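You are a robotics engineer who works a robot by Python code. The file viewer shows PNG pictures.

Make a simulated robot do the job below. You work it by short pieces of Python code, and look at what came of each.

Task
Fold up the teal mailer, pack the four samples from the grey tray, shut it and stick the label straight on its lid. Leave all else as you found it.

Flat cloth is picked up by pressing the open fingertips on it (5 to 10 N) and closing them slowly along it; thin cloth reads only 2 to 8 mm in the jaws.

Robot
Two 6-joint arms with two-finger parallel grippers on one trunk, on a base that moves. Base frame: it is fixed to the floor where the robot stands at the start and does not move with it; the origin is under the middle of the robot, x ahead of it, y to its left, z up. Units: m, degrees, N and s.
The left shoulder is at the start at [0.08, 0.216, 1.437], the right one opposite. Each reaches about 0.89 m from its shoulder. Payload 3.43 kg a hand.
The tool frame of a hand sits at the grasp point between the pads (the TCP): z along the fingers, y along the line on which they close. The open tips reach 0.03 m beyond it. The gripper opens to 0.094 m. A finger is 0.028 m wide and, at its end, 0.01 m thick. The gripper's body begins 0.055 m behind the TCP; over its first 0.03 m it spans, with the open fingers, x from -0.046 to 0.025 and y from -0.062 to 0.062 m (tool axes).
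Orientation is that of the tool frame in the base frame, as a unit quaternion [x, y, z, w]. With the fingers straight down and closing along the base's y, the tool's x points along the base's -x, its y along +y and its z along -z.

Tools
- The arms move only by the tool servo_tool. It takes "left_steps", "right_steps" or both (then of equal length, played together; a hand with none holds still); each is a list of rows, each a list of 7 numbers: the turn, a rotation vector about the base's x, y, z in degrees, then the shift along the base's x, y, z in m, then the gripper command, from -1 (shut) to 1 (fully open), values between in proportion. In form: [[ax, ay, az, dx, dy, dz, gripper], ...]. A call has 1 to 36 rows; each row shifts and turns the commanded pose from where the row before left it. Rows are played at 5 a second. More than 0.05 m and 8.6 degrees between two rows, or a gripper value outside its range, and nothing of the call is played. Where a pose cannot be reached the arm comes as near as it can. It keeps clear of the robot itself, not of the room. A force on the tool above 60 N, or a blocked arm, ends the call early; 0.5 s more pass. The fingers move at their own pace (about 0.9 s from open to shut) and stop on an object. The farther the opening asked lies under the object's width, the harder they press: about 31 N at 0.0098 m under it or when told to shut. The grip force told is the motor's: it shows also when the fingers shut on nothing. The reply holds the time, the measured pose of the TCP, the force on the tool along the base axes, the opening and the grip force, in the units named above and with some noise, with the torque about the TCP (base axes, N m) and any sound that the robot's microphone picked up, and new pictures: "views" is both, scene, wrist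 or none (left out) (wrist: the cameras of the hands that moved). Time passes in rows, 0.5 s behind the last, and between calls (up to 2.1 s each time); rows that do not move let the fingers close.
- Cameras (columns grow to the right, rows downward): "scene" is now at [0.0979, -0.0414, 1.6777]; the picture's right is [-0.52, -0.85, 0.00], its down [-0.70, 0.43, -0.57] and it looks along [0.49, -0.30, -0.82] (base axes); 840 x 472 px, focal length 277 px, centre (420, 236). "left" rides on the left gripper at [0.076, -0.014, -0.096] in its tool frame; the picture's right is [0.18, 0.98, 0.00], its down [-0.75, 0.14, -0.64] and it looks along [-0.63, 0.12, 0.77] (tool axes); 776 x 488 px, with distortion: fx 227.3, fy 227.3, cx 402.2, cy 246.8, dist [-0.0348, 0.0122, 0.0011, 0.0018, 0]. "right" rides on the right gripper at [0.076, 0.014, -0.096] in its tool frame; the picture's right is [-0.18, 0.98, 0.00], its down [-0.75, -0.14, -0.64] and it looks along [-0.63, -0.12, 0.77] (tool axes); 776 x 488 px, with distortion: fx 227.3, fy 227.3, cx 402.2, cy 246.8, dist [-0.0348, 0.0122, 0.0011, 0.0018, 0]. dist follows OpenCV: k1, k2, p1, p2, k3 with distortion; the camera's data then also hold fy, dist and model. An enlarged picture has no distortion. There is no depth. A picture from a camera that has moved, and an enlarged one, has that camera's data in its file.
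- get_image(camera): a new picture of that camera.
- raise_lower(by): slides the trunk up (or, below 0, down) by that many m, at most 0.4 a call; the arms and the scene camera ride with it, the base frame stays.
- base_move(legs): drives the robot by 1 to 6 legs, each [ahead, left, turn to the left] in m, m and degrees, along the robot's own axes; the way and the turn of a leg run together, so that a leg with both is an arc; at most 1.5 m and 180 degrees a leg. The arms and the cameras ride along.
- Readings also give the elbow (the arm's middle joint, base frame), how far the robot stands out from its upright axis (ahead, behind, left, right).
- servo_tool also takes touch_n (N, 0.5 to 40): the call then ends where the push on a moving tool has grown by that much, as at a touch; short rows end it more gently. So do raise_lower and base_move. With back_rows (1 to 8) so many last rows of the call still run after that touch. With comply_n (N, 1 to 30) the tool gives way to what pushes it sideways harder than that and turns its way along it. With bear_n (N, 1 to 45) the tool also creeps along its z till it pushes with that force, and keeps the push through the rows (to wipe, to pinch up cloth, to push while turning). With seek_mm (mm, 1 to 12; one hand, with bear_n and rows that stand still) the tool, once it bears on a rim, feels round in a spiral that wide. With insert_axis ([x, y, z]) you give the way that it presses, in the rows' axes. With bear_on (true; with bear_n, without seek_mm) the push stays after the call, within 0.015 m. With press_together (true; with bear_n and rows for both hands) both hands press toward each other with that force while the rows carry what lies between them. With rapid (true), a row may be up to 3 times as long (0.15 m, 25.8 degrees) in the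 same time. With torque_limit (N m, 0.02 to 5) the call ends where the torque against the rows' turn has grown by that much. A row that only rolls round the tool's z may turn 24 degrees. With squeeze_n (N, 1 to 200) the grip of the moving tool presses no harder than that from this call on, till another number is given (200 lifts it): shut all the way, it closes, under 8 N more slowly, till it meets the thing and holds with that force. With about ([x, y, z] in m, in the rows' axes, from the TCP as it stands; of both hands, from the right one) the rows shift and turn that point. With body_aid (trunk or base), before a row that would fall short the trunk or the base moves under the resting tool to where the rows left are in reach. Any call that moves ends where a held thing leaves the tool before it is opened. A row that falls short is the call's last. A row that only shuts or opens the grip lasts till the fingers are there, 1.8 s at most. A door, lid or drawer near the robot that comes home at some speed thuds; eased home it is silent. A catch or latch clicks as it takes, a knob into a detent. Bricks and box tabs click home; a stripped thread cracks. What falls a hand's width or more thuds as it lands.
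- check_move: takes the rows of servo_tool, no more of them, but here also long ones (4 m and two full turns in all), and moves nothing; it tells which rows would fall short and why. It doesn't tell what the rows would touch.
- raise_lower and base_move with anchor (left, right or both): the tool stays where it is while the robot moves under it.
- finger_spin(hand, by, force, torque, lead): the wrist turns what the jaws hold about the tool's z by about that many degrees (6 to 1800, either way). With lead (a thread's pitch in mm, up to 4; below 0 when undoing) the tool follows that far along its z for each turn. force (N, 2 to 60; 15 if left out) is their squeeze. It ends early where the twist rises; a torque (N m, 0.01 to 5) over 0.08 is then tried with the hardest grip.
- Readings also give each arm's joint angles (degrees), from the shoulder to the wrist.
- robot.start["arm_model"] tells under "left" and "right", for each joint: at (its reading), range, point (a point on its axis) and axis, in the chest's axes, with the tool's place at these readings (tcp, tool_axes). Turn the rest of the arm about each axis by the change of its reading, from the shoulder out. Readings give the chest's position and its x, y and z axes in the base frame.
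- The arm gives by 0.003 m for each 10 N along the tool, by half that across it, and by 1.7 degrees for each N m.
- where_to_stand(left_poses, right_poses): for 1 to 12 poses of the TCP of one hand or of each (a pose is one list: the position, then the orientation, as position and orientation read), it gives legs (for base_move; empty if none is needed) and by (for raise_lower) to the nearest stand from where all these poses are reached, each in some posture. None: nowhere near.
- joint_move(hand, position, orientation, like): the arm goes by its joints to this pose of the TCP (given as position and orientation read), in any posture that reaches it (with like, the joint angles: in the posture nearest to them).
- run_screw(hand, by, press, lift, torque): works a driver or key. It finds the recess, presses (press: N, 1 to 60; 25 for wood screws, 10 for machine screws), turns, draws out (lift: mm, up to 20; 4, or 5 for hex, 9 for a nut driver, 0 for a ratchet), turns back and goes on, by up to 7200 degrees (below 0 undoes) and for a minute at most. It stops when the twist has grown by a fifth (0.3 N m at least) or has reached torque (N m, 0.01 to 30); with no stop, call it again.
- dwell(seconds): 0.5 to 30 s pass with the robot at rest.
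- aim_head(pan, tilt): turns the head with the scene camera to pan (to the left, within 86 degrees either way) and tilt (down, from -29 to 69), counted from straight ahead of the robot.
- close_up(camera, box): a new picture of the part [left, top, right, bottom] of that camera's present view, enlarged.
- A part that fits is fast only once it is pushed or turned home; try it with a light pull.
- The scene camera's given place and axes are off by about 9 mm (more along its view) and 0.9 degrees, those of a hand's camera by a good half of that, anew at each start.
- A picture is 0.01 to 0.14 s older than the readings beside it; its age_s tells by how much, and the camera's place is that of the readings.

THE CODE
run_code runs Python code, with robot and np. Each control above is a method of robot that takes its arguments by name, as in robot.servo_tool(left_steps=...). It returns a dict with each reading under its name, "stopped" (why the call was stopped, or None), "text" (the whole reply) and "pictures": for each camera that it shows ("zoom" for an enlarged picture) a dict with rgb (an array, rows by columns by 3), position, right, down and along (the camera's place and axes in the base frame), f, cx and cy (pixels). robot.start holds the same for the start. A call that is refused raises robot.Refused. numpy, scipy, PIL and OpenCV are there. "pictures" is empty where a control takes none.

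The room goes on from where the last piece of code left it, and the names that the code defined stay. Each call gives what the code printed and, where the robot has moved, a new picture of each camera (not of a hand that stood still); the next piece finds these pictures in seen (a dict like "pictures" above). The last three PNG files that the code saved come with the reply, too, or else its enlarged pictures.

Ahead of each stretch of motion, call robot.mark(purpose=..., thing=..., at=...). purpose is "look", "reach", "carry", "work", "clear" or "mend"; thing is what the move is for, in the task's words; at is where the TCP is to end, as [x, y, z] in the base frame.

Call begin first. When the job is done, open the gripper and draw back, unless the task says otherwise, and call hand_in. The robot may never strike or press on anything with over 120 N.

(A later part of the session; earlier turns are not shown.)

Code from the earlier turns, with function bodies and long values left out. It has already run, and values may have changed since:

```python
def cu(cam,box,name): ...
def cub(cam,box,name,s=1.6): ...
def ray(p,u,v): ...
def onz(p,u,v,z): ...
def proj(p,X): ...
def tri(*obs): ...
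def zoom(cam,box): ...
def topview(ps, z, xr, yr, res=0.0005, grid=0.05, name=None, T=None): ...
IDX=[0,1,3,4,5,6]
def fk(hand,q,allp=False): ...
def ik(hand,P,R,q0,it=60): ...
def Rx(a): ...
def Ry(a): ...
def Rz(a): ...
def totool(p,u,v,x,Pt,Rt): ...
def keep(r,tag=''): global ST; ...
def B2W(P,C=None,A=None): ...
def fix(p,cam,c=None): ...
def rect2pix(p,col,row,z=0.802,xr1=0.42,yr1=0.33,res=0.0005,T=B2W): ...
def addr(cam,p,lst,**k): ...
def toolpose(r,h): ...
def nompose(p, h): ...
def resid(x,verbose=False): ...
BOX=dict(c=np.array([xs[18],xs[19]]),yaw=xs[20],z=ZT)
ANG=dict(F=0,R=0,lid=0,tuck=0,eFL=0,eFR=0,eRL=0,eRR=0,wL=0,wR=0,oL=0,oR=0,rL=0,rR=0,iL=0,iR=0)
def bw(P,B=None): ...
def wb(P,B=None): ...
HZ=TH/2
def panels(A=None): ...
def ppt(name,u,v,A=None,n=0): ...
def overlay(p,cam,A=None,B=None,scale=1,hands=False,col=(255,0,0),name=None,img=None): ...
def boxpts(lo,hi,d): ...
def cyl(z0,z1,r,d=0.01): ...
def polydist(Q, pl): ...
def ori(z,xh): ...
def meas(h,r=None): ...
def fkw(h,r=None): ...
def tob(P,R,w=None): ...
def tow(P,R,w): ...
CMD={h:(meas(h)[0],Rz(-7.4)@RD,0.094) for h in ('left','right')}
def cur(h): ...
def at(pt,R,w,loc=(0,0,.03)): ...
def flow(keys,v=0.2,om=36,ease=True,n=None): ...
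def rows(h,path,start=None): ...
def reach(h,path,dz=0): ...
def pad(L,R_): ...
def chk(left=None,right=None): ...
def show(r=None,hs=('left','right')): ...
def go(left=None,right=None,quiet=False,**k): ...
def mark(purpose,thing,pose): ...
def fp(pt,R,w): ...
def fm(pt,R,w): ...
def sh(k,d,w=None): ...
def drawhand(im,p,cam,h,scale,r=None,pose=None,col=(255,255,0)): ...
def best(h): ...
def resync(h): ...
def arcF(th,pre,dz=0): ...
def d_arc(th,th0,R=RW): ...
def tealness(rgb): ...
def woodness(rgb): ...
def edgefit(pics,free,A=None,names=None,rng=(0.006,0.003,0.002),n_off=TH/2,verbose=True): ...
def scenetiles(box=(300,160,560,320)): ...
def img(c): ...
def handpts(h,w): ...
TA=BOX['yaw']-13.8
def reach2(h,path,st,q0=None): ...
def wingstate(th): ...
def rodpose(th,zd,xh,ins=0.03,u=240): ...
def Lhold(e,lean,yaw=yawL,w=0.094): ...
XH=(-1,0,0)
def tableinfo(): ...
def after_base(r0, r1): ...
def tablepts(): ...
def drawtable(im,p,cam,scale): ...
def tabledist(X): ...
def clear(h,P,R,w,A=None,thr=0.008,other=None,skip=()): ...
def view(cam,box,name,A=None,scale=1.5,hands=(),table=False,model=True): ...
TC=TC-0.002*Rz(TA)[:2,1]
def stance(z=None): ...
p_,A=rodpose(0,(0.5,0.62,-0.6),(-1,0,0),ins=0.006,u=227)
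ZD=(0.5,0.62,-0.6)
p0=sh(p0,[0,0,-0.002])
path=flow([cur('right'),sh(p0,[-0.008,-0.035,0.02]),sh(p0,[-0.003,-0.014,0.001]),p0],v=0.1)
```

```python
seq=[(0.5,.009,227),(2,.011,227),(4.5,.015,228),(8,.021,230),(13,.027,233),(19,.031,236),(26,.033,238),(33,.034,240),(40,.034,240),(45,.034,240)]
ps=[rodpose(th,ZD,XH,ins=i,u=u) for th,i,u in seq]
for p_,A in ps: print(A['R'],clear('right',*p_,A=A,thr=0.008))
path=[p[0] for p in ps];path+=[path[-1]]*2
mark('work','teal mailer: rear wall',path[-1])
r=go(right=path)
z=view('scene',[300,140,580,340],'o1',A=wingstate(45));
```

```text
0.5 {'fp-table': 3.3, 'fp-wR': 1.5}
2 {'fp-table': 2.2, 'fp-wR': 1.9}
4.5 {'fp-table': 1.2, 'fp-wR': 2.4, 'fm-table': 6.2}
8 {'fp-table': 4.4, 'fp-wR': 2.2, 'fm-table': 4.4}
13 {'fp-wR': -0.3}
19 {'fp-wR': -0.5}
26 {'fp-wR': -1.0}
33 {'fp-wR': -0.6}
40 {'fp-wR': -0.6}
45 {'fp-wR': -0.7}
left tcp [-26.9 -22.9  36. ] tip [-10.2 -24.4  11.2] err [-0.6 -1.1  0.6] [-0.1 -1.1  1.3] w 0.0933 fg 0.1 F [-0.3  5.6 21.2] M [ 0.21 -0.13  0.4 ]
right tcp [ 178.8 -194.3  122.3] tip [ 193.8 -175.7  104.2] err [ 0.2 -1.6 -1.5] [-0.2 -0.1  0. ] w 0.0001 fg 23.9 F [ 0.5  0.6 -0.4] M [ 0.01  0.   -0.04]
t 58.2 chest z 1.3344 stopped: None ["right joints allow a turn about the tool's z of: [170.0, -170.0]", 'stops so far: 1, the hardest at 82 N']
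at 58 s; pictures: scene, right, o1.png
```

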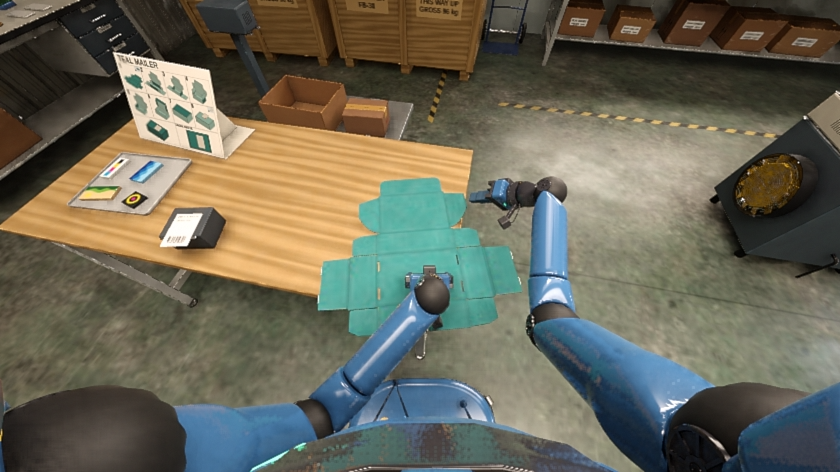

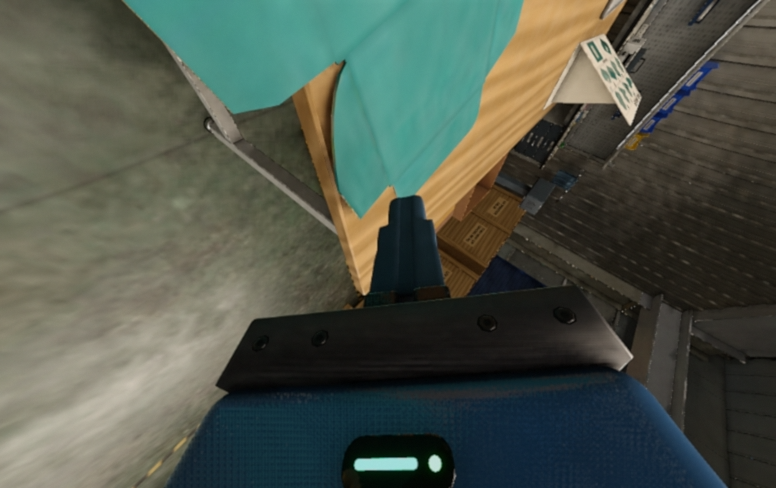

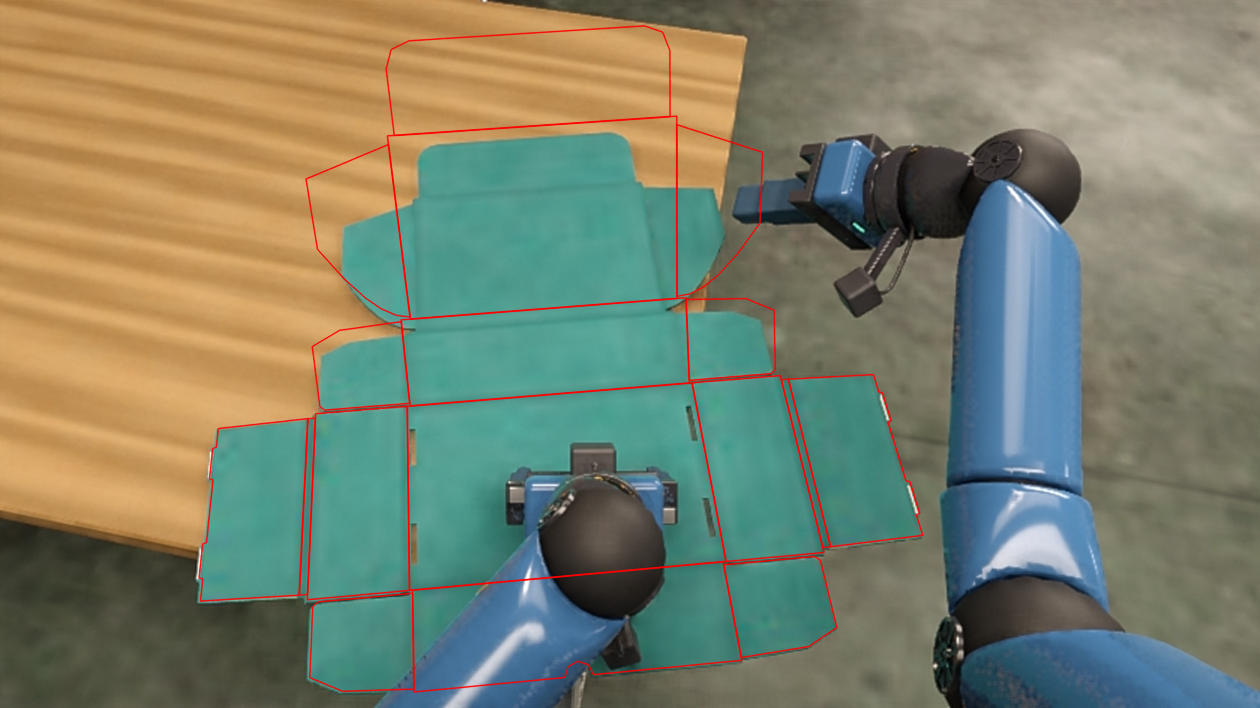

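```python
pics=scenetiles((300,170,530,345))+[('right',zoom('right',[250,40,530,240]))]
A2,B2=edgefit(pics,['x','y','yaw','wR','R','lid'],A=dict(wR=20),rng=(0.015,0.01,0.006,0.003))
view('right',[250,20,560,260],'o1',A=A2)
view('scene',[380,170,520,265],'o2',A=A2);
```

```text
n [96, 41, 66, 98] med 0.27 {'x': -0.99, 'y': 0.29, 'yaw': 0.25, 'wR': -5.13, 'R': -0.27, 'lid': 0.71} c [ 0.4374 -0.6202] yaw -3.59
at 58 s; pictures: o1.png, o2.png
```

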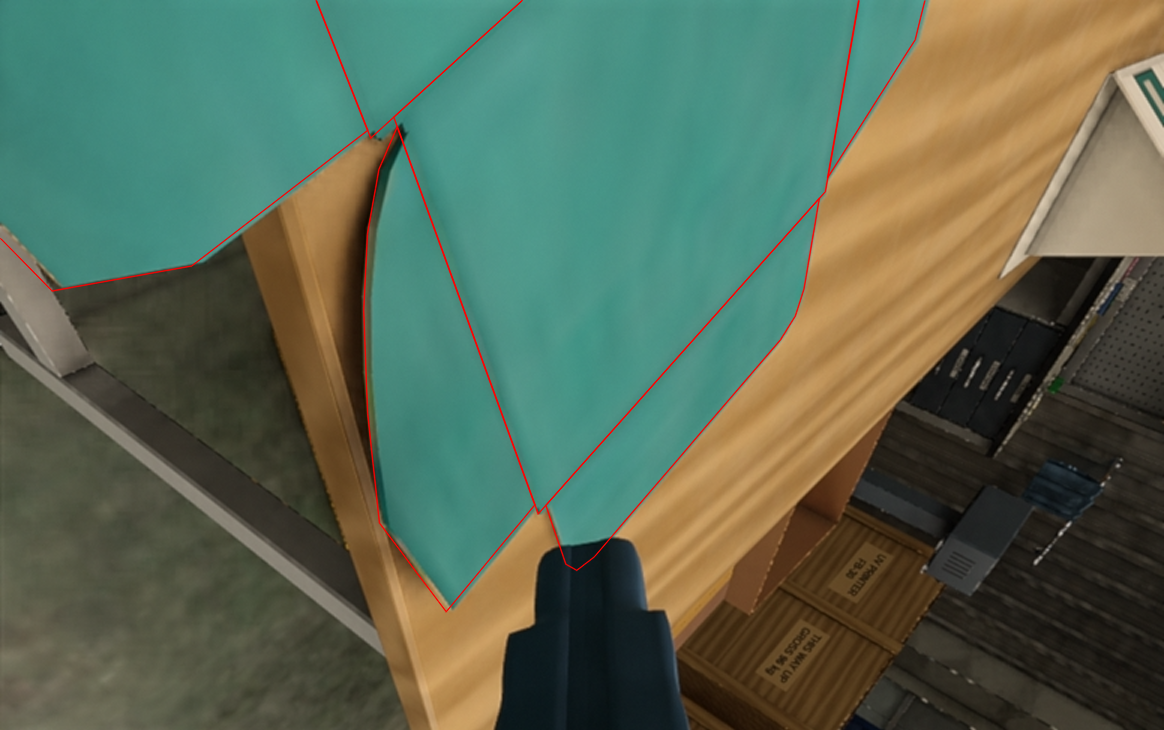

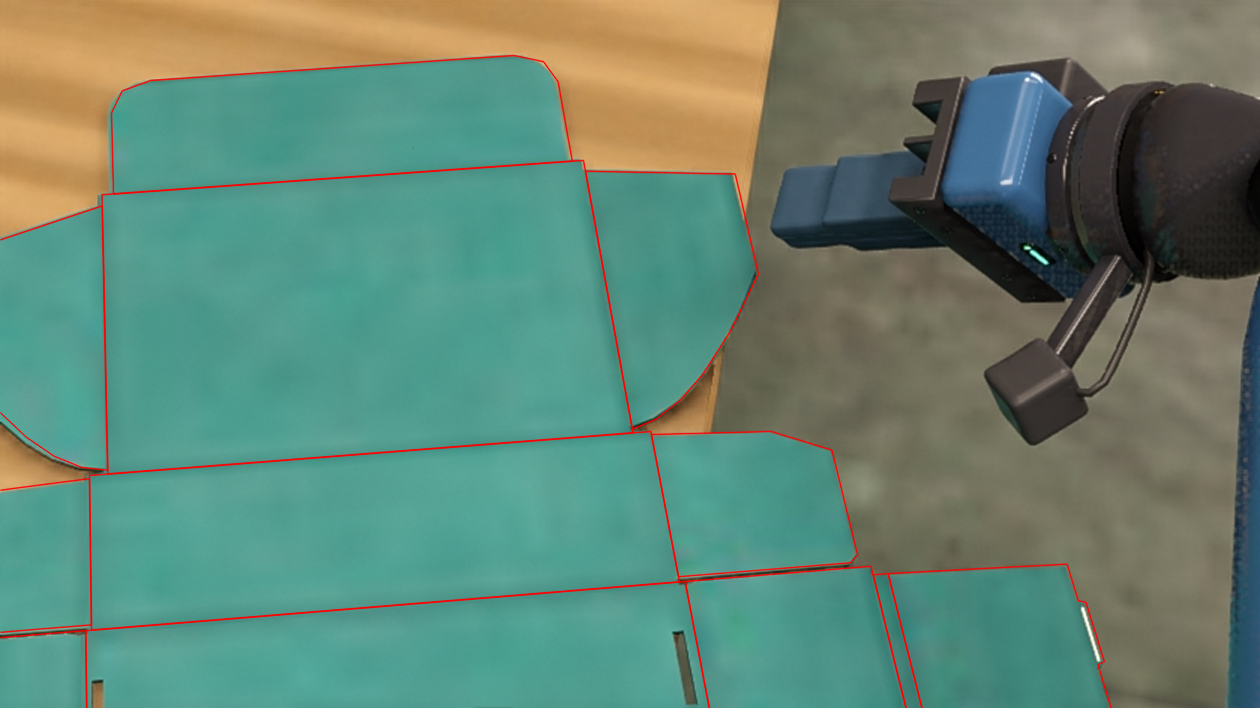

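```python
BOX.update(B2);ANG['wR']=15
def armpts(h,q,st):
    c=np.array([st[0],st[1],st[2]-BOX['z']]);M=Rz(st[3]);q7=np.zeros(7);q7[IDX]=q
    _,_,pts,_=fk(h,q7,True);pts=pts@M.T+c
    return np.r_[np.linspace(pts[1],pts[3],15),np.linspace(pts[3],pts[4],5),np.linspace(pts[4],pts[5],12)]
def armclear(h,q,st,A=None,thr=0.03):
    X=armpts(h,q,st);out={};d=tabledist(X).min()-0.05
    if d<thr: out['arm-table']=round(d*1e3)
    for k,(pl,Rp,t) in panels(A).items():
        d=polydist((X-t)@Rp,pl).min()-0.05
        if d<thr: out['arm-'+k]=round(d*1e3)
    return out
def onpanel(name,u,v,zdir,xdir,w,A=None,n=0,loc=(0,0,.03)):
    """tool tip at flat point (u,v) of a panel, axes given in the flat blank's axes"""
    _,Rp,t=panels(A)[name];return at(ppt(name,u,v,A,n),Rp@ori(zdir,xdir),w,loc)
def earR(th,w=0.0,v=-153,zd=(0.06,1,-0.05)): return onpanel('eRR',136,v,zd,(1,0,0),w,dict(R=th))
for cz in (1.24,1.20,1.17):
    st=stance(cz)
    ps=[earR(th) for th in (125,100,75,50,25,10,0)]
    es,qs=reach2('right',ps,st,q0=[12,30,0,55,70,-80,0]);print(cz,es,qs[0],qs[-1])
    print(reach2('left',[cur('left')],st))
st=stance(1.19);es,qs=reach2('right',ps,st,q0=[12,30,0,55,70,-80,0])
for th,p_,q in zip((125,100,75,50,25,10,0),ps,qs): print(th,q,clear('right',*p_[:2],0.0024,A=dict(R=th),thr=0.012,other=cur('left')),armclear('right',q,st,dict(R=th)),clear('left',*cur('left'),A=dict(R=th),thr=0.03,skip=('base',)))
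print(armclear('left',reach2('left',[cur('left')],st)[1][0],st,dict(R=125),0.1), ST['right_joint angles'])
```

```text
1.24 [0, 0, 0, 0, 5, 16, 22] [19, 26, 52, 90, -114, 44] [16, 50, 6, 77, -103, 144]
([0], [[-43, 1, 119, -21, -94, 35]])
1.2 [0, 0, 0, 0, 0, 0, 0] [19, 24, 63, 93, -114, 53] [16, 45, 22, 80, -105, 155]
([0], [[-43, 4, 124, -22, -101, 33]])
1.17 [0, 0, 0, 0, 0, 0, 0] [19, 23, 70, 96, -113, 60] [16, 39, 40, 84, -107, 167]
([0], [[-43, 7, 126, -22, -107, 30]])
125 [19, 23, 65, 94, -114, 55] {'fp-eRR': -1.2, 'fm-eRR': -0.0, 'body-iR': -1.2} {'arm-iR': 0} {'fp-table': 2.6, 'fm-table': 2.6, 'body-lid': 15.1, 'body-tuck': 9.5}
100 [18, 26, 64, 94, -111, 81] {'fp-eRR': -1.2, 'fm-eRR': -0.0, 'body-iR': -1.2} {'arm-iR': 6} {'fp-table': 2.6, 'fm-table': 2.6}
75 [17, 29, 59, 92, -109, 104] {'fp-eRR': -1.2, 'fm-eRR': -0.0, 'body-iR': 0.8} {'arm-iR': 7} {'fp-table': 2.6, 'fm-table': 2.6}
50 [16, 33, 52, 89, -108, 125] {'fp-eRR': -1.2, 'fm-eRR': -0.0, 'body-iR': 3.5} {'arm-iR': 12} {'fp-table': 2.6, 'fm-table': 2.6}
25 [16, 37, 43, 86, -107, 144] {'fp-eRR': -1.2, 'fm-eRR': -0.0, 'body-iR': 5.0} {'arm-iR': 19} {'fp-table': 2.6, 'fm-table': 2.6}
10 [16, 40, 36, 83, -106, 154] {'fp-table': 4.5, 'fp-eRR': -1.2, 'fm-eRR': -0.0, 'body-iR': 5.9} {'arm-iR': 24} {'fp-table': 2.6, 'fm-table': 2.6}
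0 [16, 42, 30, 82, -106, 160] {'fp-table': 3.8, 'fp-eRR': -1.2, 'fm-table': 4.4, 'fm-eRR': -0.0, 'body-iR': 6.1} {'arm-iR': 25} {'fp-table': 2.6, 'fm-table': 2.6}
{'arm-F': 60, 'arm-lid': 36, 'arm-tuck': 10, 'arm-eFL': 62, 'arm-wL': 97, 'arm-wR': 90} [10.6, 23.0, 0.0, 79.4, 48.2, -79.8, -1.8]
at 58 s; pictures: none, as the robot has not moved
```

```python
Z0=(0.04,1,-0.10)
pre=earR(0,0.034,v=-222,zd=Z0)
DZ=1.3344-1.19
preH=sh(pre,[0,0,DZ])
resync('right');k=cur('right')
Rm=ori((0.3,0.9,-0.35),(0.05,0,1))
path=flow([k,((k[0]+preH[0])/2+[0,-0.01,0.01],Rm,0.0),preH],om=42)
print([clear('right',*p_) for p_ in path[::3]]);chk(right=path)
st=stance(1.19)
ps=[earR(th,zd=Z0,v=-155) for th in (130,100,75,50,25,10,0)]+[earR(0,0.034,zd=Z0,v=-155),pre]
es,qs=reach2('right',ps,st,q0=[12,30,0,55,70,-80,0]);print(es,qs)
print(clear('right',*ps[-2]),clear('right',*ps[-1]))
```

```text
[{}, {}, {}, {}, {}, {}, {}, {}, {}]
R 27 {'bad': [(23, 1.6), (24, 7.5), (25, 11.8), (26, 13.4)], 'lo': array([  11.,   24.,   12.,   49., -111.,    1.]), 'hi': array([ 22.,  54.,  78.,  75., -81., 155.]), 'step': np.float64(11.0)}
right hand would fall short: row 25, 26 (row 25: the arm is stretched; short by 0.002 m and 7.0 degrees; the last pose is in reach with the trunk moved by -0.15 m; with body_aid the robot looks for a place from which the rows are in reach)
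[0, 0, 0, 0, 0, 0, 0, 0, 13] [[19, 21, 68, 95, -112, 51], [19, 23, 68, 94, -109, 82], [18, 27, 64, 91, -107, 106], [17, 31, 57, 87, -106, 127], [16, 36, 47, 83, -106, 146], [16, 39, 39, 81, -106, 156], [15, 42, 33, 79, -106, 162], [15, 42, 33, 79, -106, 162], [22, 57, 3, 71, -108, 145]]
{'fp-table': 7.0} {}
at 58 s; pictures: scene
```

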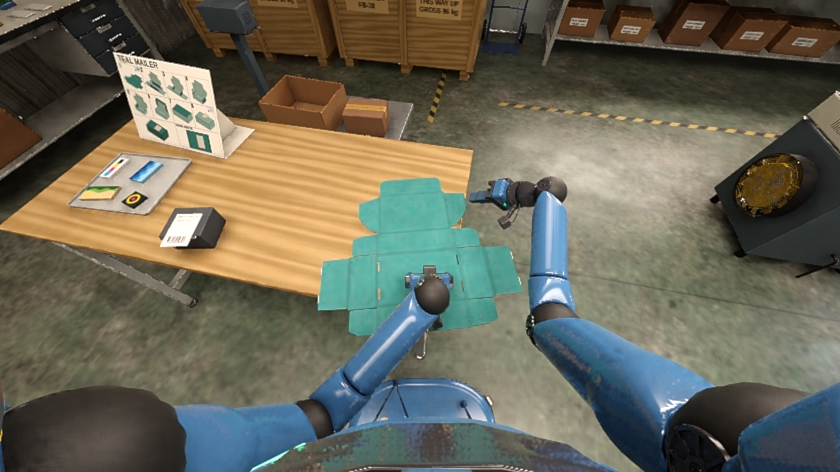

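```python
pre=onpanel('eRR',136,-210,(0.2,1,-0.28),(1,0,0.12),0.04,n=0.002)
preH=sh(pre,[0,0,DZ])
path=flow([k,((k[0]+preH[0])/2+[0,-0.005,0.01],ori((0.4,0.85,-0.42),(0.0,0,1)),0.01),preH],om=42)
print([clear('right',*p_) for p_ in path[::3]]);chk(right=path)
ins=flow([pre,earR(0,0.034,zd=Z0,v=-155)],v=0.06)
print(reach2('right',[pre]+ins,st,q0=[15,42,0,33,79,-106,150]));print([clear('right',*p_) for p_ in [pre]+ins])
print([clear('right',*sh(pre,[0,0,d])) for d in (0.01,0.03,0.06,0.09,0.12)])
```

```text
[{}, {}, {}, {}, {}, {}, {}, {}, {}]
R 26 {'bad': [], 'lo': array([  11.,   23.,   54.,   49., -104.,    1.]), 'hi': array([ 21.,  34.,  79.,  74., -80., 165.]), 'step': np.float64(7.0)}
every row is in reach
([0, 0, 0, 0, 0, 0, 0], [[21, 34, 54, 74, -104, 165], [21, 35, 53, 74, -105, 165], [19, 36, 49, 75, -105, 165], [18, 37, 45, 77, -105, 164], [17, 39, 41, 78, -106, 164], [16, 41, 36, 79, -106, 163], [15, 42, 33, 79, -106, 162]])
[{'body-iR': 1.4}, {'body-iR': 1.4}, {'body-iR': 1.9}, {'body-iR': 3.0}, {'body-iR': 4.8}, {'body-iR': 7.3}, {'fp-table': 7.0}]
[{'body-iR': 6.4}, {}, {}, {}, {}]
at 58 s; pictures: scene
```

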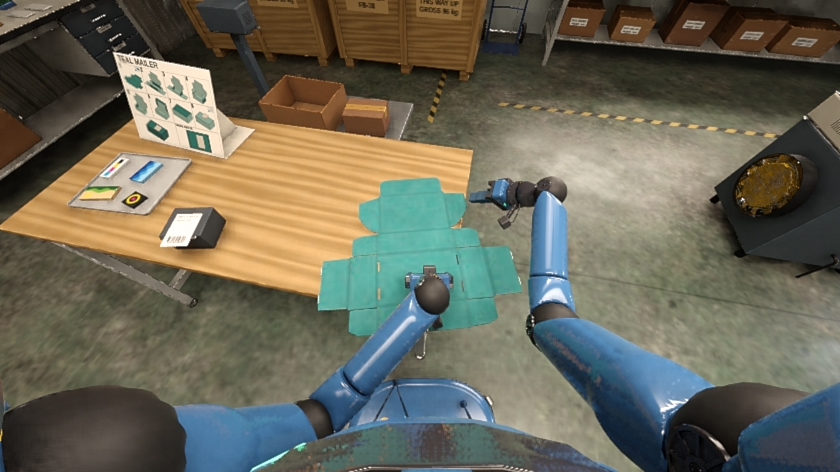

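```python
def earR(th,w=0.0,v=-155,zd=(0.04,1,-0.10)): return onpanel('eRR',139,v,zd,(1,0,0),w,dict(R=th))
pre=sh(pre,[0.004,0,0]);preH=sh(pre,[0,0,DZ])
path=flow([k,((k[0]+preH[0])/2+[0,-0.005,0.01],ori((0.4,0.85,-0.42),(0.0,0,1)),0.01),preH],om=46)
mark('mend','teal mailer: rear ear',pre)
r=go(right=path,quiet=True)
z0=ST['chest position'][2]
r=keep(robot.raise_lower(by=-DZ,anchor='left'))
P,R,w=CMD['right'];CMD['right']=(P+[0,0,r['chest position'][2]-z0],R,w);show()
view('right',None,'o1',table=True,hands=['right']);
```

```text
left tcp [-25.4 -23.   35.1] tip [ -8.7 -24.7  10.3] err [-0.  -1.2 -0.3] [-0.1 -1.2  1. ] w 0.0934 fg 0.0 F [ 3.   1.2 21.1] M [ 0.18 -0.21  0.22]
right tcp [ 135.1 -239.8   10.6] tip [ 140.7 -211.4    2.7] err [ 0.8 -1.5  2.8] [ 0.  -0.4  0.3] w 0.0402 fg 0.2 F [-0.8 -0.5 -0.6] M [0.04 0.01 0.01]
t 66.7 chest z 1.1867 stopped: None ['stops so far: 1, the hardest at 82 N']
at 67 s; pictures: scene, right, o1.png
```

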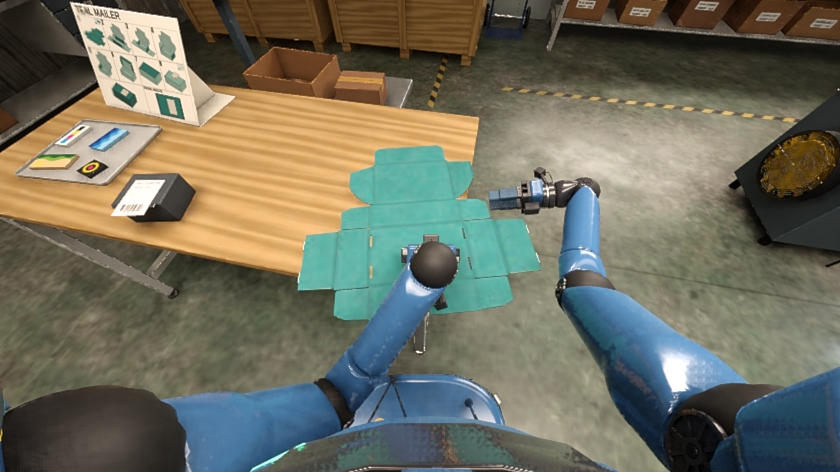

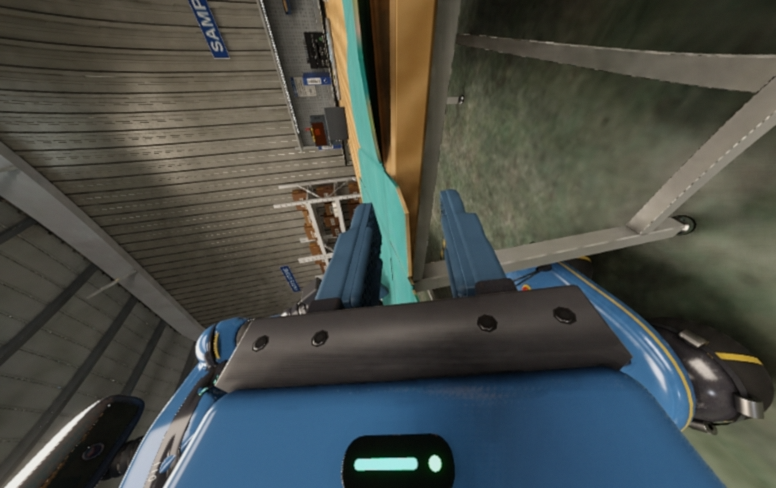

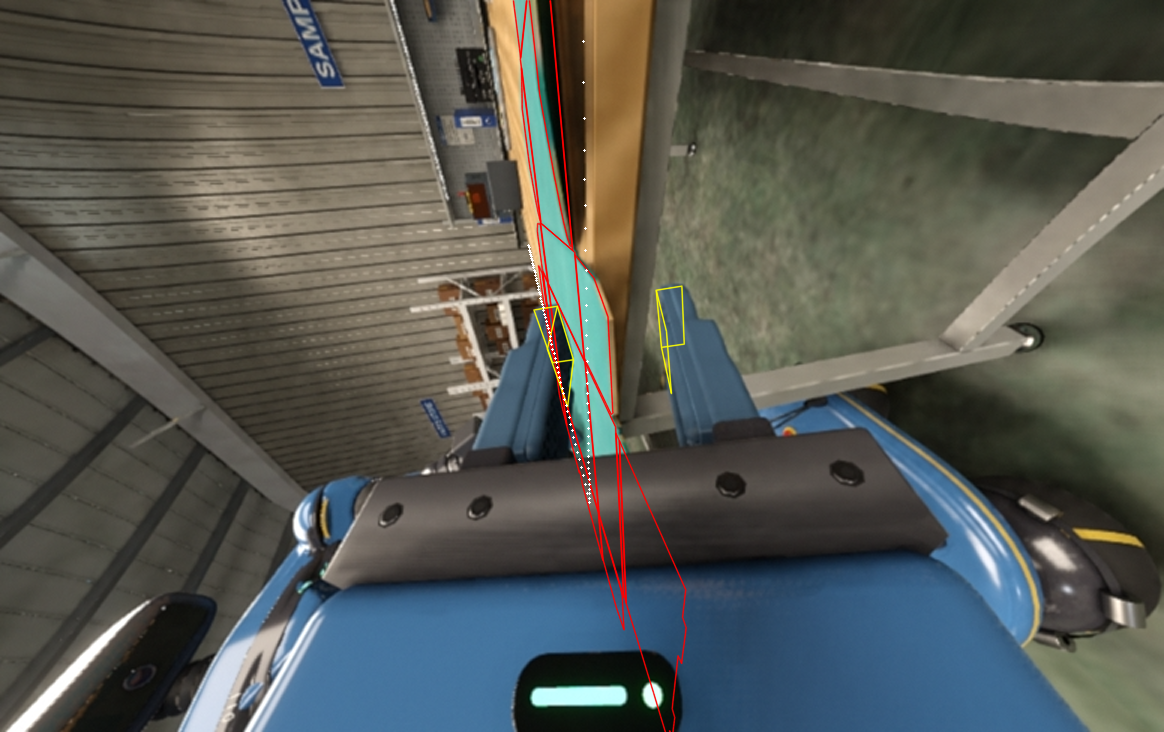

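```python
resync('right')
g=earR(0,0.02)
ins=flow([cur('right'),g],v=0.07)+[earR(0,0.0)]
mark('reach','teal mailer: rear ear',g)
r=go(right=ins)
path=[earR(th) for th in (3,9,16,23,30,37,44,51,57,60,60,60)]
mark('work','teal mailer: rear wall',path[-1])
r=go(right=path)
view('scene',[280,90,620,340],'o1',A=dict(R=60));
```

```text
left tcp [-25.4 -23.   35.1] tip [ -8.7 -24.7  10.3] err [-0.  -1.2 -0.3] [-0.1 -1.2  1. ] w 0.0934 fg 0.0 F [ 3.4  0.3 21.8] M [ 0.17 -0.25  0.18]
right tcp [ 138.2 -183.3    5.5] tip [ 139.4 -153.5    2.8] err [0.4 1.5 1.3] [ 0.4 -0.6  0.1] w 0.0067 fg 30.9 F [-0.   0.6  4.1] M [0.29 0.03 0.14]
t 68.8 chest z 1.1871 stopped: None ["right joints allow a turn about the tool's z of: [10.0, -330.0]", 'stops so far: 1, the hardest at 82 N']
left tcp [-25.6 -23.2  35.1] tip [ -8.8 -24.8  10.3] err [-0.2 -1.3 -0.3] [-0.2 -1.2  1. ] w 0.0934 fg 0.0 F [ 1.7  1.2 21.4] M [ 0.22 -0.23  0.22]
right tcp [ 106.8 -183.1   52.1] tip [ 109.8 -153.2   51.6] err [-0.5  1.7  1.1] [-0.1  0.6  0.4] w 0.0069 fg 31.2 F [1.4 1.8 6.9] M [-0.09  0.42  0.27]
t 71.3 chest z 1.187 stopped: None ["right joints allow a turn about the tool's z of: [50.0, -290.0]", 'stops so far: 1, the hardest at 82 N']
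at 71 s; pictures: scene, right, o1.png
```

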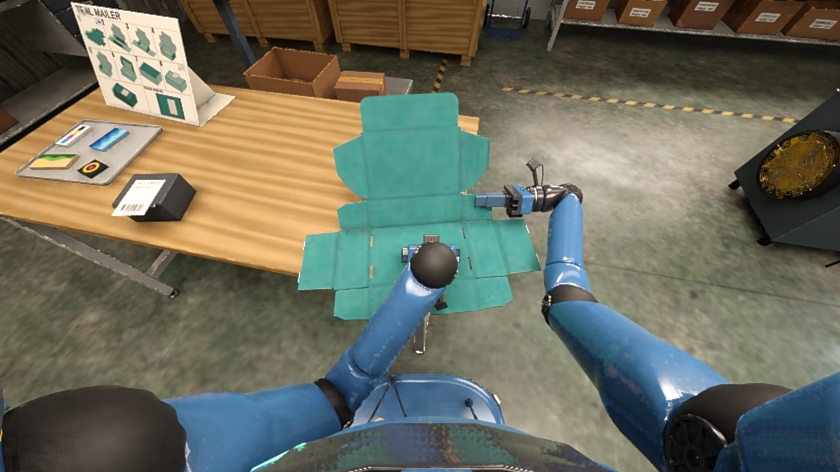

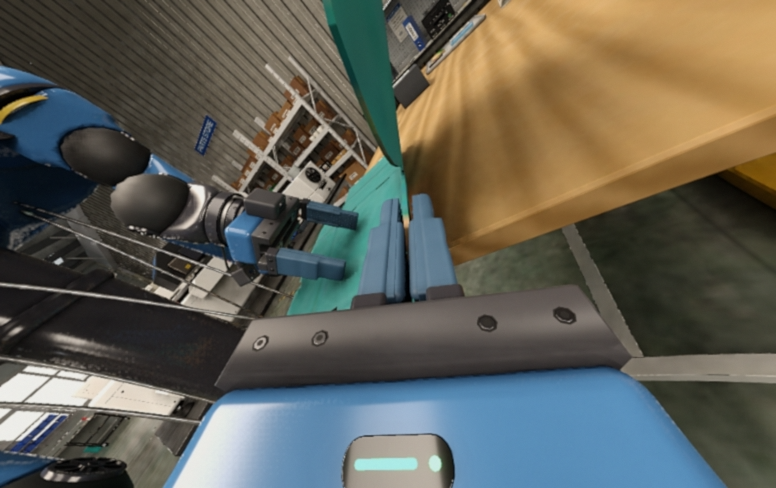

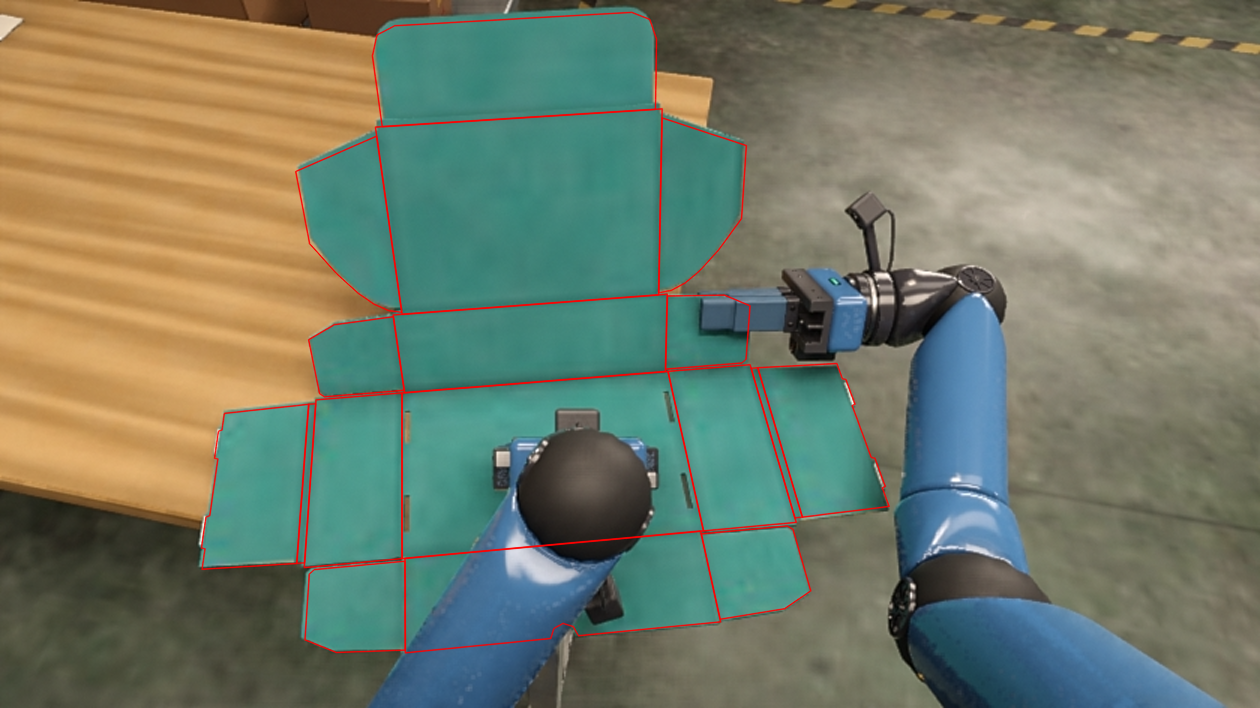

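```python
view('right',[350,160,470,310],'o2',A=dict(R=60),hands=['right'])
def hingeT(h,pt,ax,r=None):
    r=r or ST;P=tob(*meas(h,r))[0];F=np.array(r[h+'_ft_force'])@Rz(BOX['yaw']);M=np.array(r[h+'_moment'])@Rz(BOX['yaw'])
    return round(float((M+np.cross(P-np.array(pt),F))@np.array(ax,float)),3)
print(hingeT('right',[.082,0,HZ],[0,1,0]))
path=[earR(th) for th in (64,71,79,87,95,103,111,117,120,120,120)]
mark('work','teal mailer: rear wall',path[-1])
r=go(right=path)
print(hingeT('right',[.082,0,HZ],[0,1,0]))
view('scene',[280,90,620,340],'o1',A=dict(R=120));
```

```text
0.315
left tcp [-25.9 -23.2  35.1] tip [ -9.  -24.9  10.4] err [-0.5 -1.3 -0.3] [-0.1 -1.5  0.8] w 0.0934 fg 0.1 F [ 4.6  0.5 21.3] M [ 0.24 -0.29  0.21]
right tcp [  48.8 -183.5   50.3] tip [  50.6 -153.7   52.6] err [-2.8  1.3  2.3] [-0.5 -0.1  0.3] w 0.0064 fg 30.6 F [-11.1   1.1  14.2] M [-0.35  0.35  0.05]
t 73.6 chest z 1.1872 stopped: None ["right joints allow a turn about the tool's z of: [110.0, -230.0]", 'stops so far: 1, the hardest at 82 N']
0.276
at 74 s; pictures: scene, right, o2.png, o1.png
```

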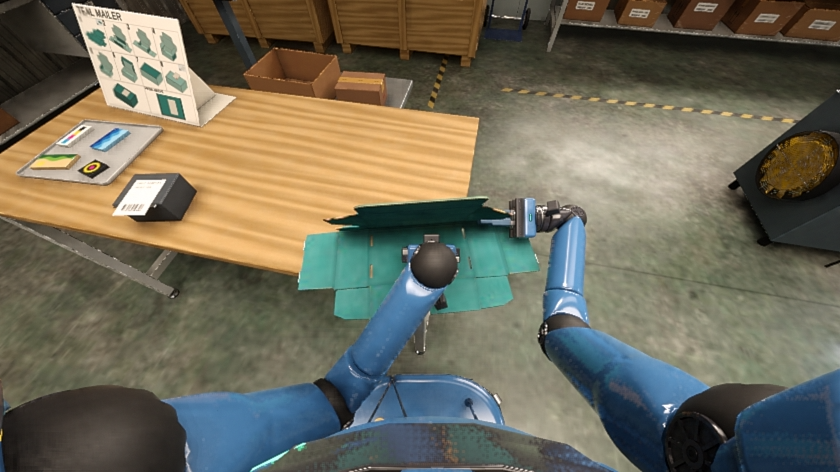

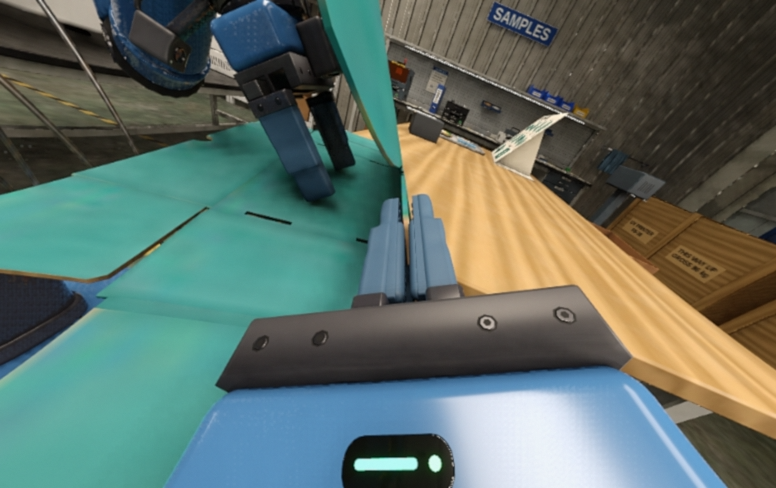

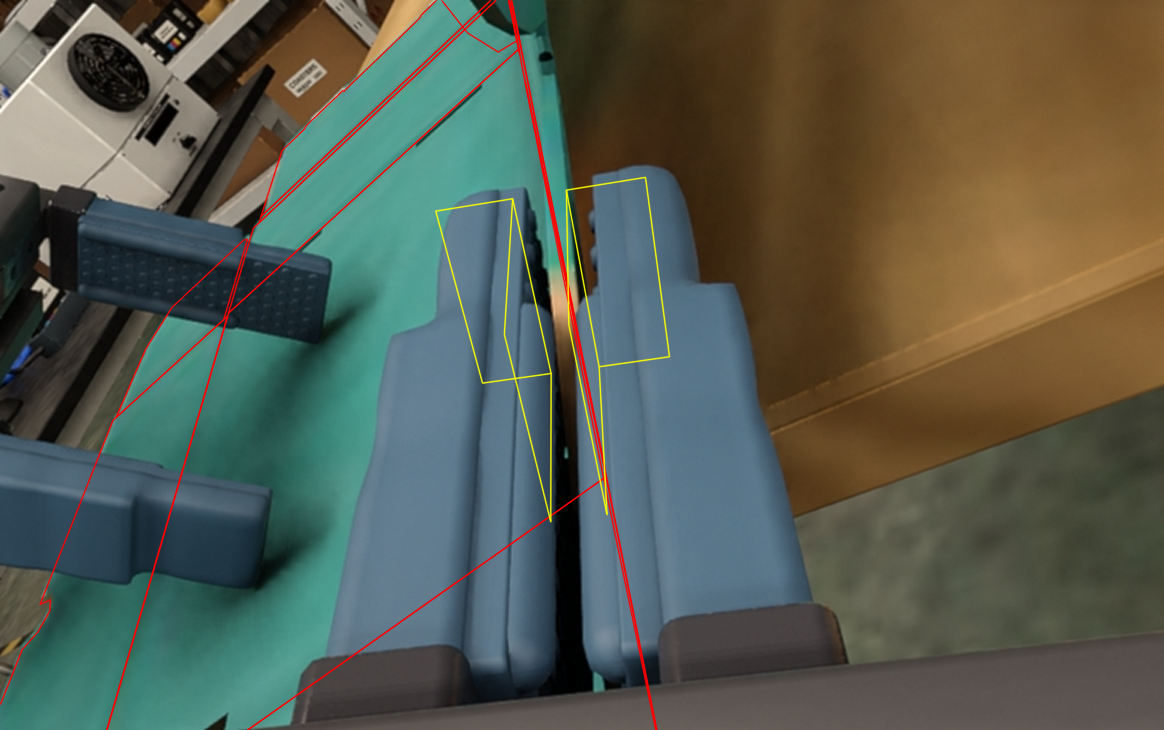

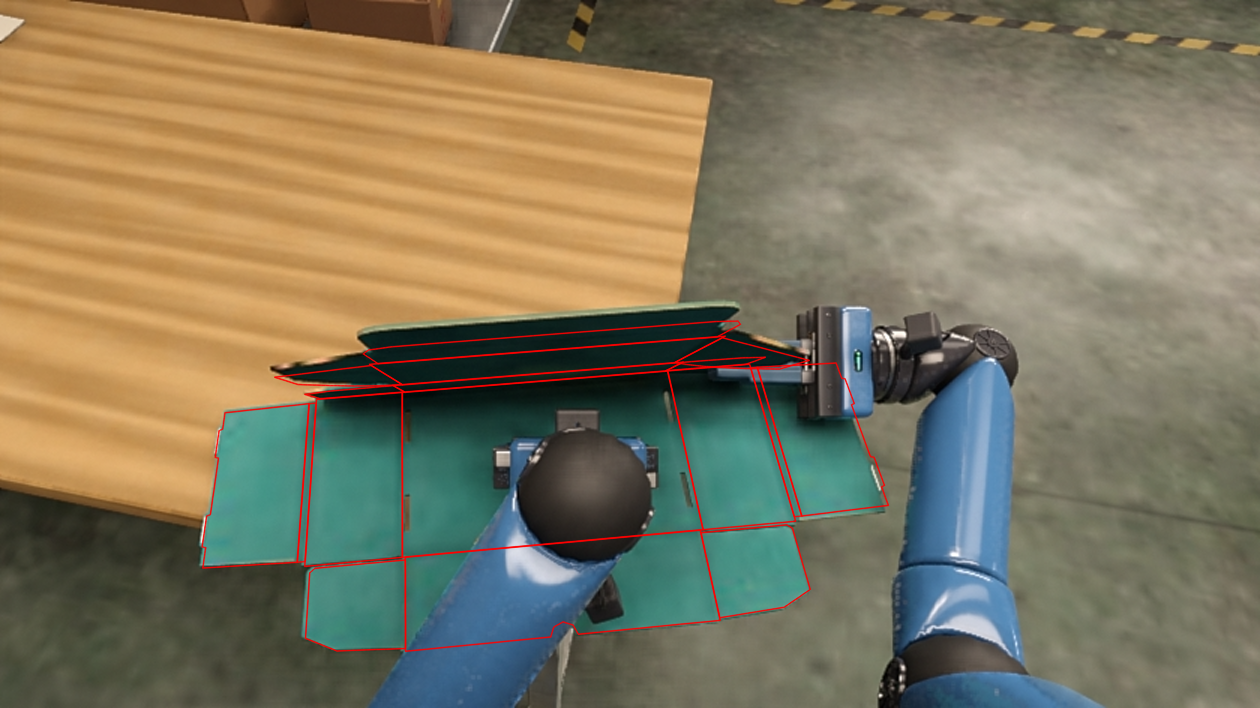

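```python
path=[sh(earR(th,w),[0,0,0.0015]) for th,w in ((116,0.004),(110,0.010),(103,0.018),(97,0.028),(92,0.036),(90,0.04))]
mark('work','teal mailer: rear wall',path[-1])
r=go(right=path)
z=view('scene',[280,70,620,320],'o1',A=dict(R=90));
z2=view('right',[250,0,560,310],'o2',A=dict(R=90),hands=['right'])
```

```text
left tcp [-25.7 -23.3  35.1] tip [ -9.  -24.9  10.2] err [-0.3 -1.4 -0.3] [-0.1 -1.1  1. ] w 0.0934 fg 0.1 F [ 1.6  0.6 20.9] M [ 0.24 -0.18  0.2 ]
right tcp [  79.6 -184.3   57.7] tip [  82.3 -154.4   58.9] err [ 0.5  0.5 -0.8] [-0.1 -0.2  0.5] w 0.0407 fg 0.3 F [1.  1.  1.4] M [ 0.04  0.03 -0.03]
t 75.2 chest z 1.1872 stopped: None ["right joints allow a turn about the tool's z of: [70.0, -260.0]", 'stops so far: 1, the hardest at 82 N']
at 75 s; pictures: scene, right, o1.png, o2.png
```

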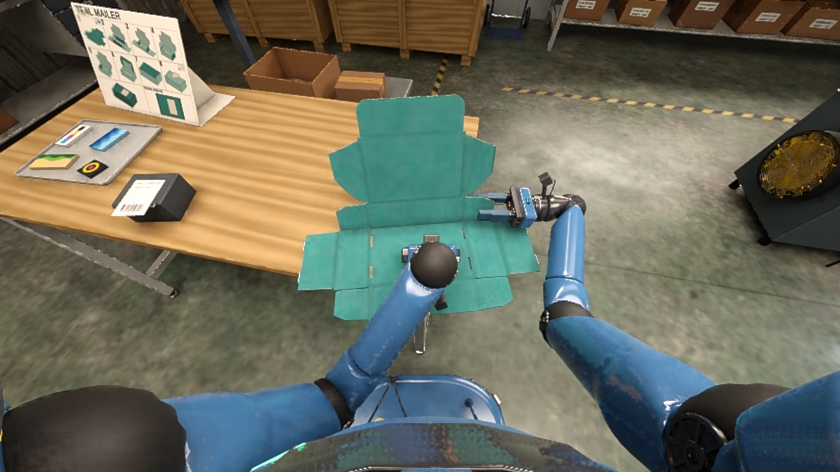

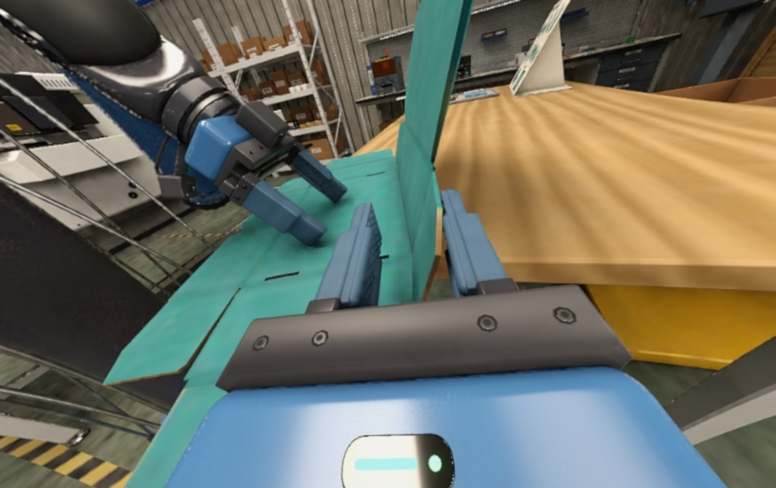

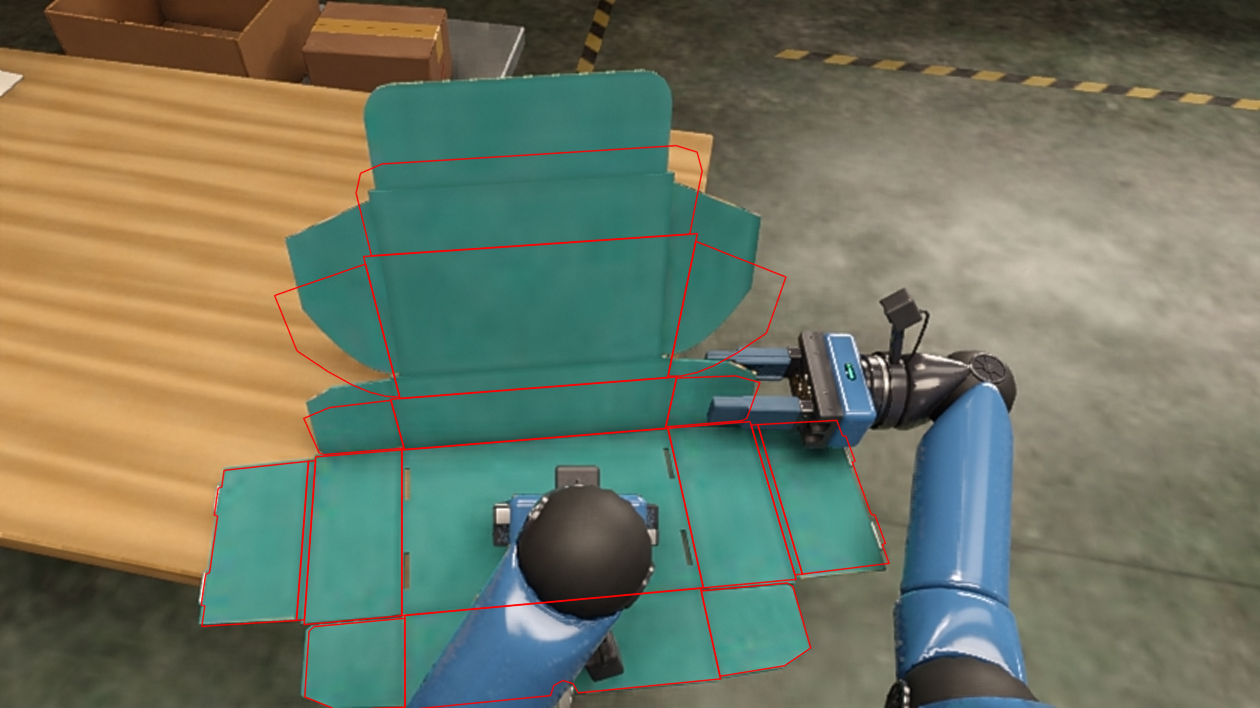

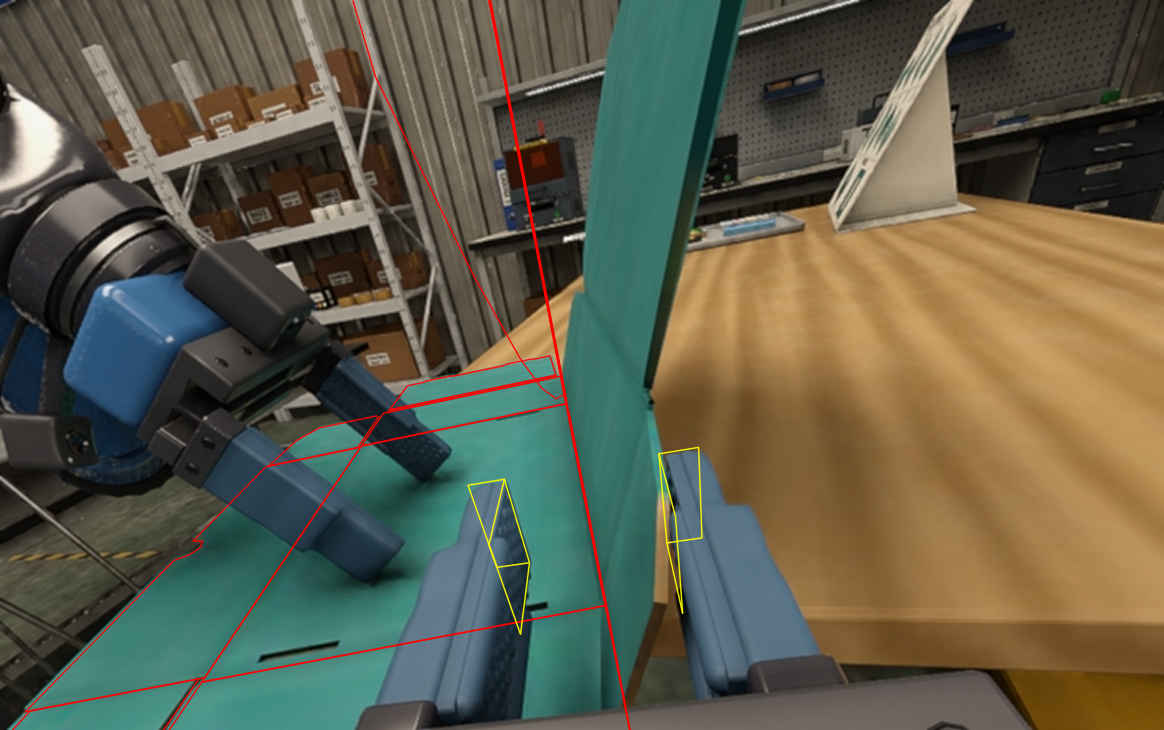

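```python
def earR2(th,w=0.0):
    a=np.radians(th);return sh(earR(th,w),[0.0024*np.cos(a),0,-0.0024*(1-np.sin(a))+0.001])
path=[earR2(88,0.02),earR2(89,0.005),earR2(90,0)]+[earR2(th) for th in (95,103,111,119,127,134,140,142,142,142)]
chk(right=path)
st=stance();es,qs=reach2('right',path,st)
for th in (127,142): print(clear('right',*earR2(th,0.0065),A=dict(R=th,lid=-18),thr=0.01,other=cur('left')),clear('left',*cur('left'),A=dict(R=th,lid=-18),thr=0.02,skip=('base',)))
print(qs[-1],armclear('right',qs[-1],st,dict(R=142,lid=-18)))
pics=[('scene',z)]
print(edgefit(pics,['R'],A=dict(R=73),rng=(0.01,0.005,0.003),names=['R','lid','wL','tuck','eRL'])[0]['R'])
```

```text
R 13 {'bad': [], 'lo': array([  18.,   19.,   68.,   93., -113.,   39.]), 'hi': array([  20.,   24.,   71.,   96., -108.,   96.]), 'step': np.float64(9.0)}
every row is in reach
{'fp-eRR': -1.2, 'fm-eRR': 2.8, 'body-iR': -1.2} {'fp-table': 2.6, 'fm-table': 2.6}
{'fp-eRR': -1.1, 'fm-eRR': 3.1, 'fm-oR': 5.8, 'fm-rR': 5.1, 'fm-iR': 2.4, 'body-iR': -1.2} {'fp-table': 2.6, 'fm-table': 2.6, 'body-lid': -1.2, 'body-tuck': -0.2}
[19, 20, 69, 96, -113, 39] {'arm-iR': -2}
n [55] med 0.4 {'R': -3.32} c [ 0.4374 -0.6202] yaw -3.59
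69.67873200910341
at 75 s; pictures: scene
```

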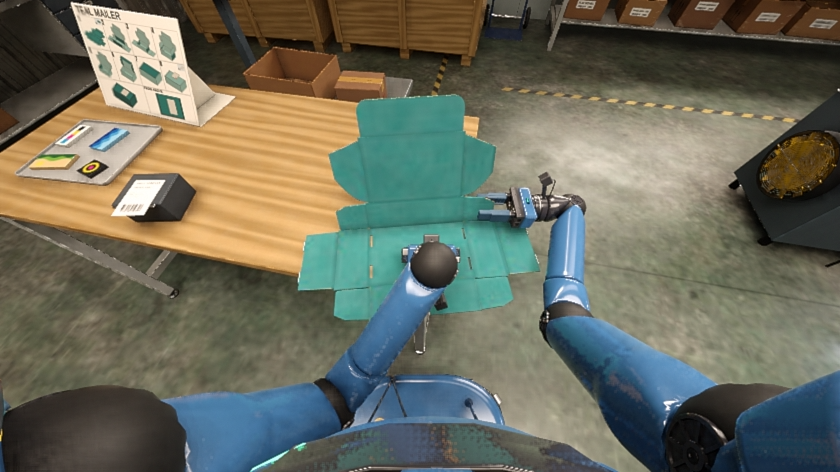

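```python
mark('work','teal mailer: rear wall',path[-1])
r=go(right=path,touch_n=None) if False else go(right=path)
print(hingeT('right',[.080,0,HZ],[0,1,0]))
z2=view('right',None,'o3',A=dict(R=141,lid=-20),hands=['right'])
back=[earR2(th,w) for th,w in ((138,0.002),(130,0.008),(122,0.012),(114,0.018),(106,0.026),(98,0.034),(92,0.042),(89,0.046),(89,0.046))]
r=go(right=back)
z=view('scene',[280,70,620,320],'o1',A=dict(R=90));
z2=view('right',[250,0,560,310],'o2',A=dict(R=90),hands=['right'])
```

```text
left tcp [-25.9 -23.3  35.1] tip [ -9.  -25.   10.4] err [-0.5 -1.4 -0.3] [-0.2 -1.4  0.9] w 0.0934 fg 0.0 F [ 3.   1.3 21.8] M [ 0.22 -0.33  0.26]
right tcp [  35.1 -185.7   35.4] tip [  36.2 -155.8   38.3] err [ 0.8 -0.9  2.1] [-0.4  1.1 -0.3] w 0.008 fg 30.6 F [ 3.5 -0.2 13.2] M [-0.16  0.78 -0.26]
t 78.1 chest z 1.1873 stopped: None ["right joints allow a turn about the tool's z of: [130.0, -210.0]", 'stops so far: 1, the hardest at 82 N']
1.495
left tcp [-25.7 -23.3  35.1] tip [ -9.  -24.9  10.2] err [-0.3 -1.4 -0.3] [-0.1 -1.1  1. ] w 0.0934 fg 0.0 F [ 1.4  2.6 21.4] M [ 0.17 -0.21  0.22]
right tcp [  78.6 -185.4   57.2] tip [  81.5 -155.5   58.3] err [-1.4 -0.5 -0.9] [-0.  -0.2  0.2] w 0.0459 fg 0.2 F [-0.5  1.1  0.7] M [-0.02 -0.    0.01]
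t 80.0 chest z 1.1872 stopped: None ["right joints allow a turn about the tool's z of: [70.0, -260.0]", 'stops so far: 1, the hardest at 82 N']
at 80 s; pictures: scene, right, o3.png, o1.png, o2.png
```

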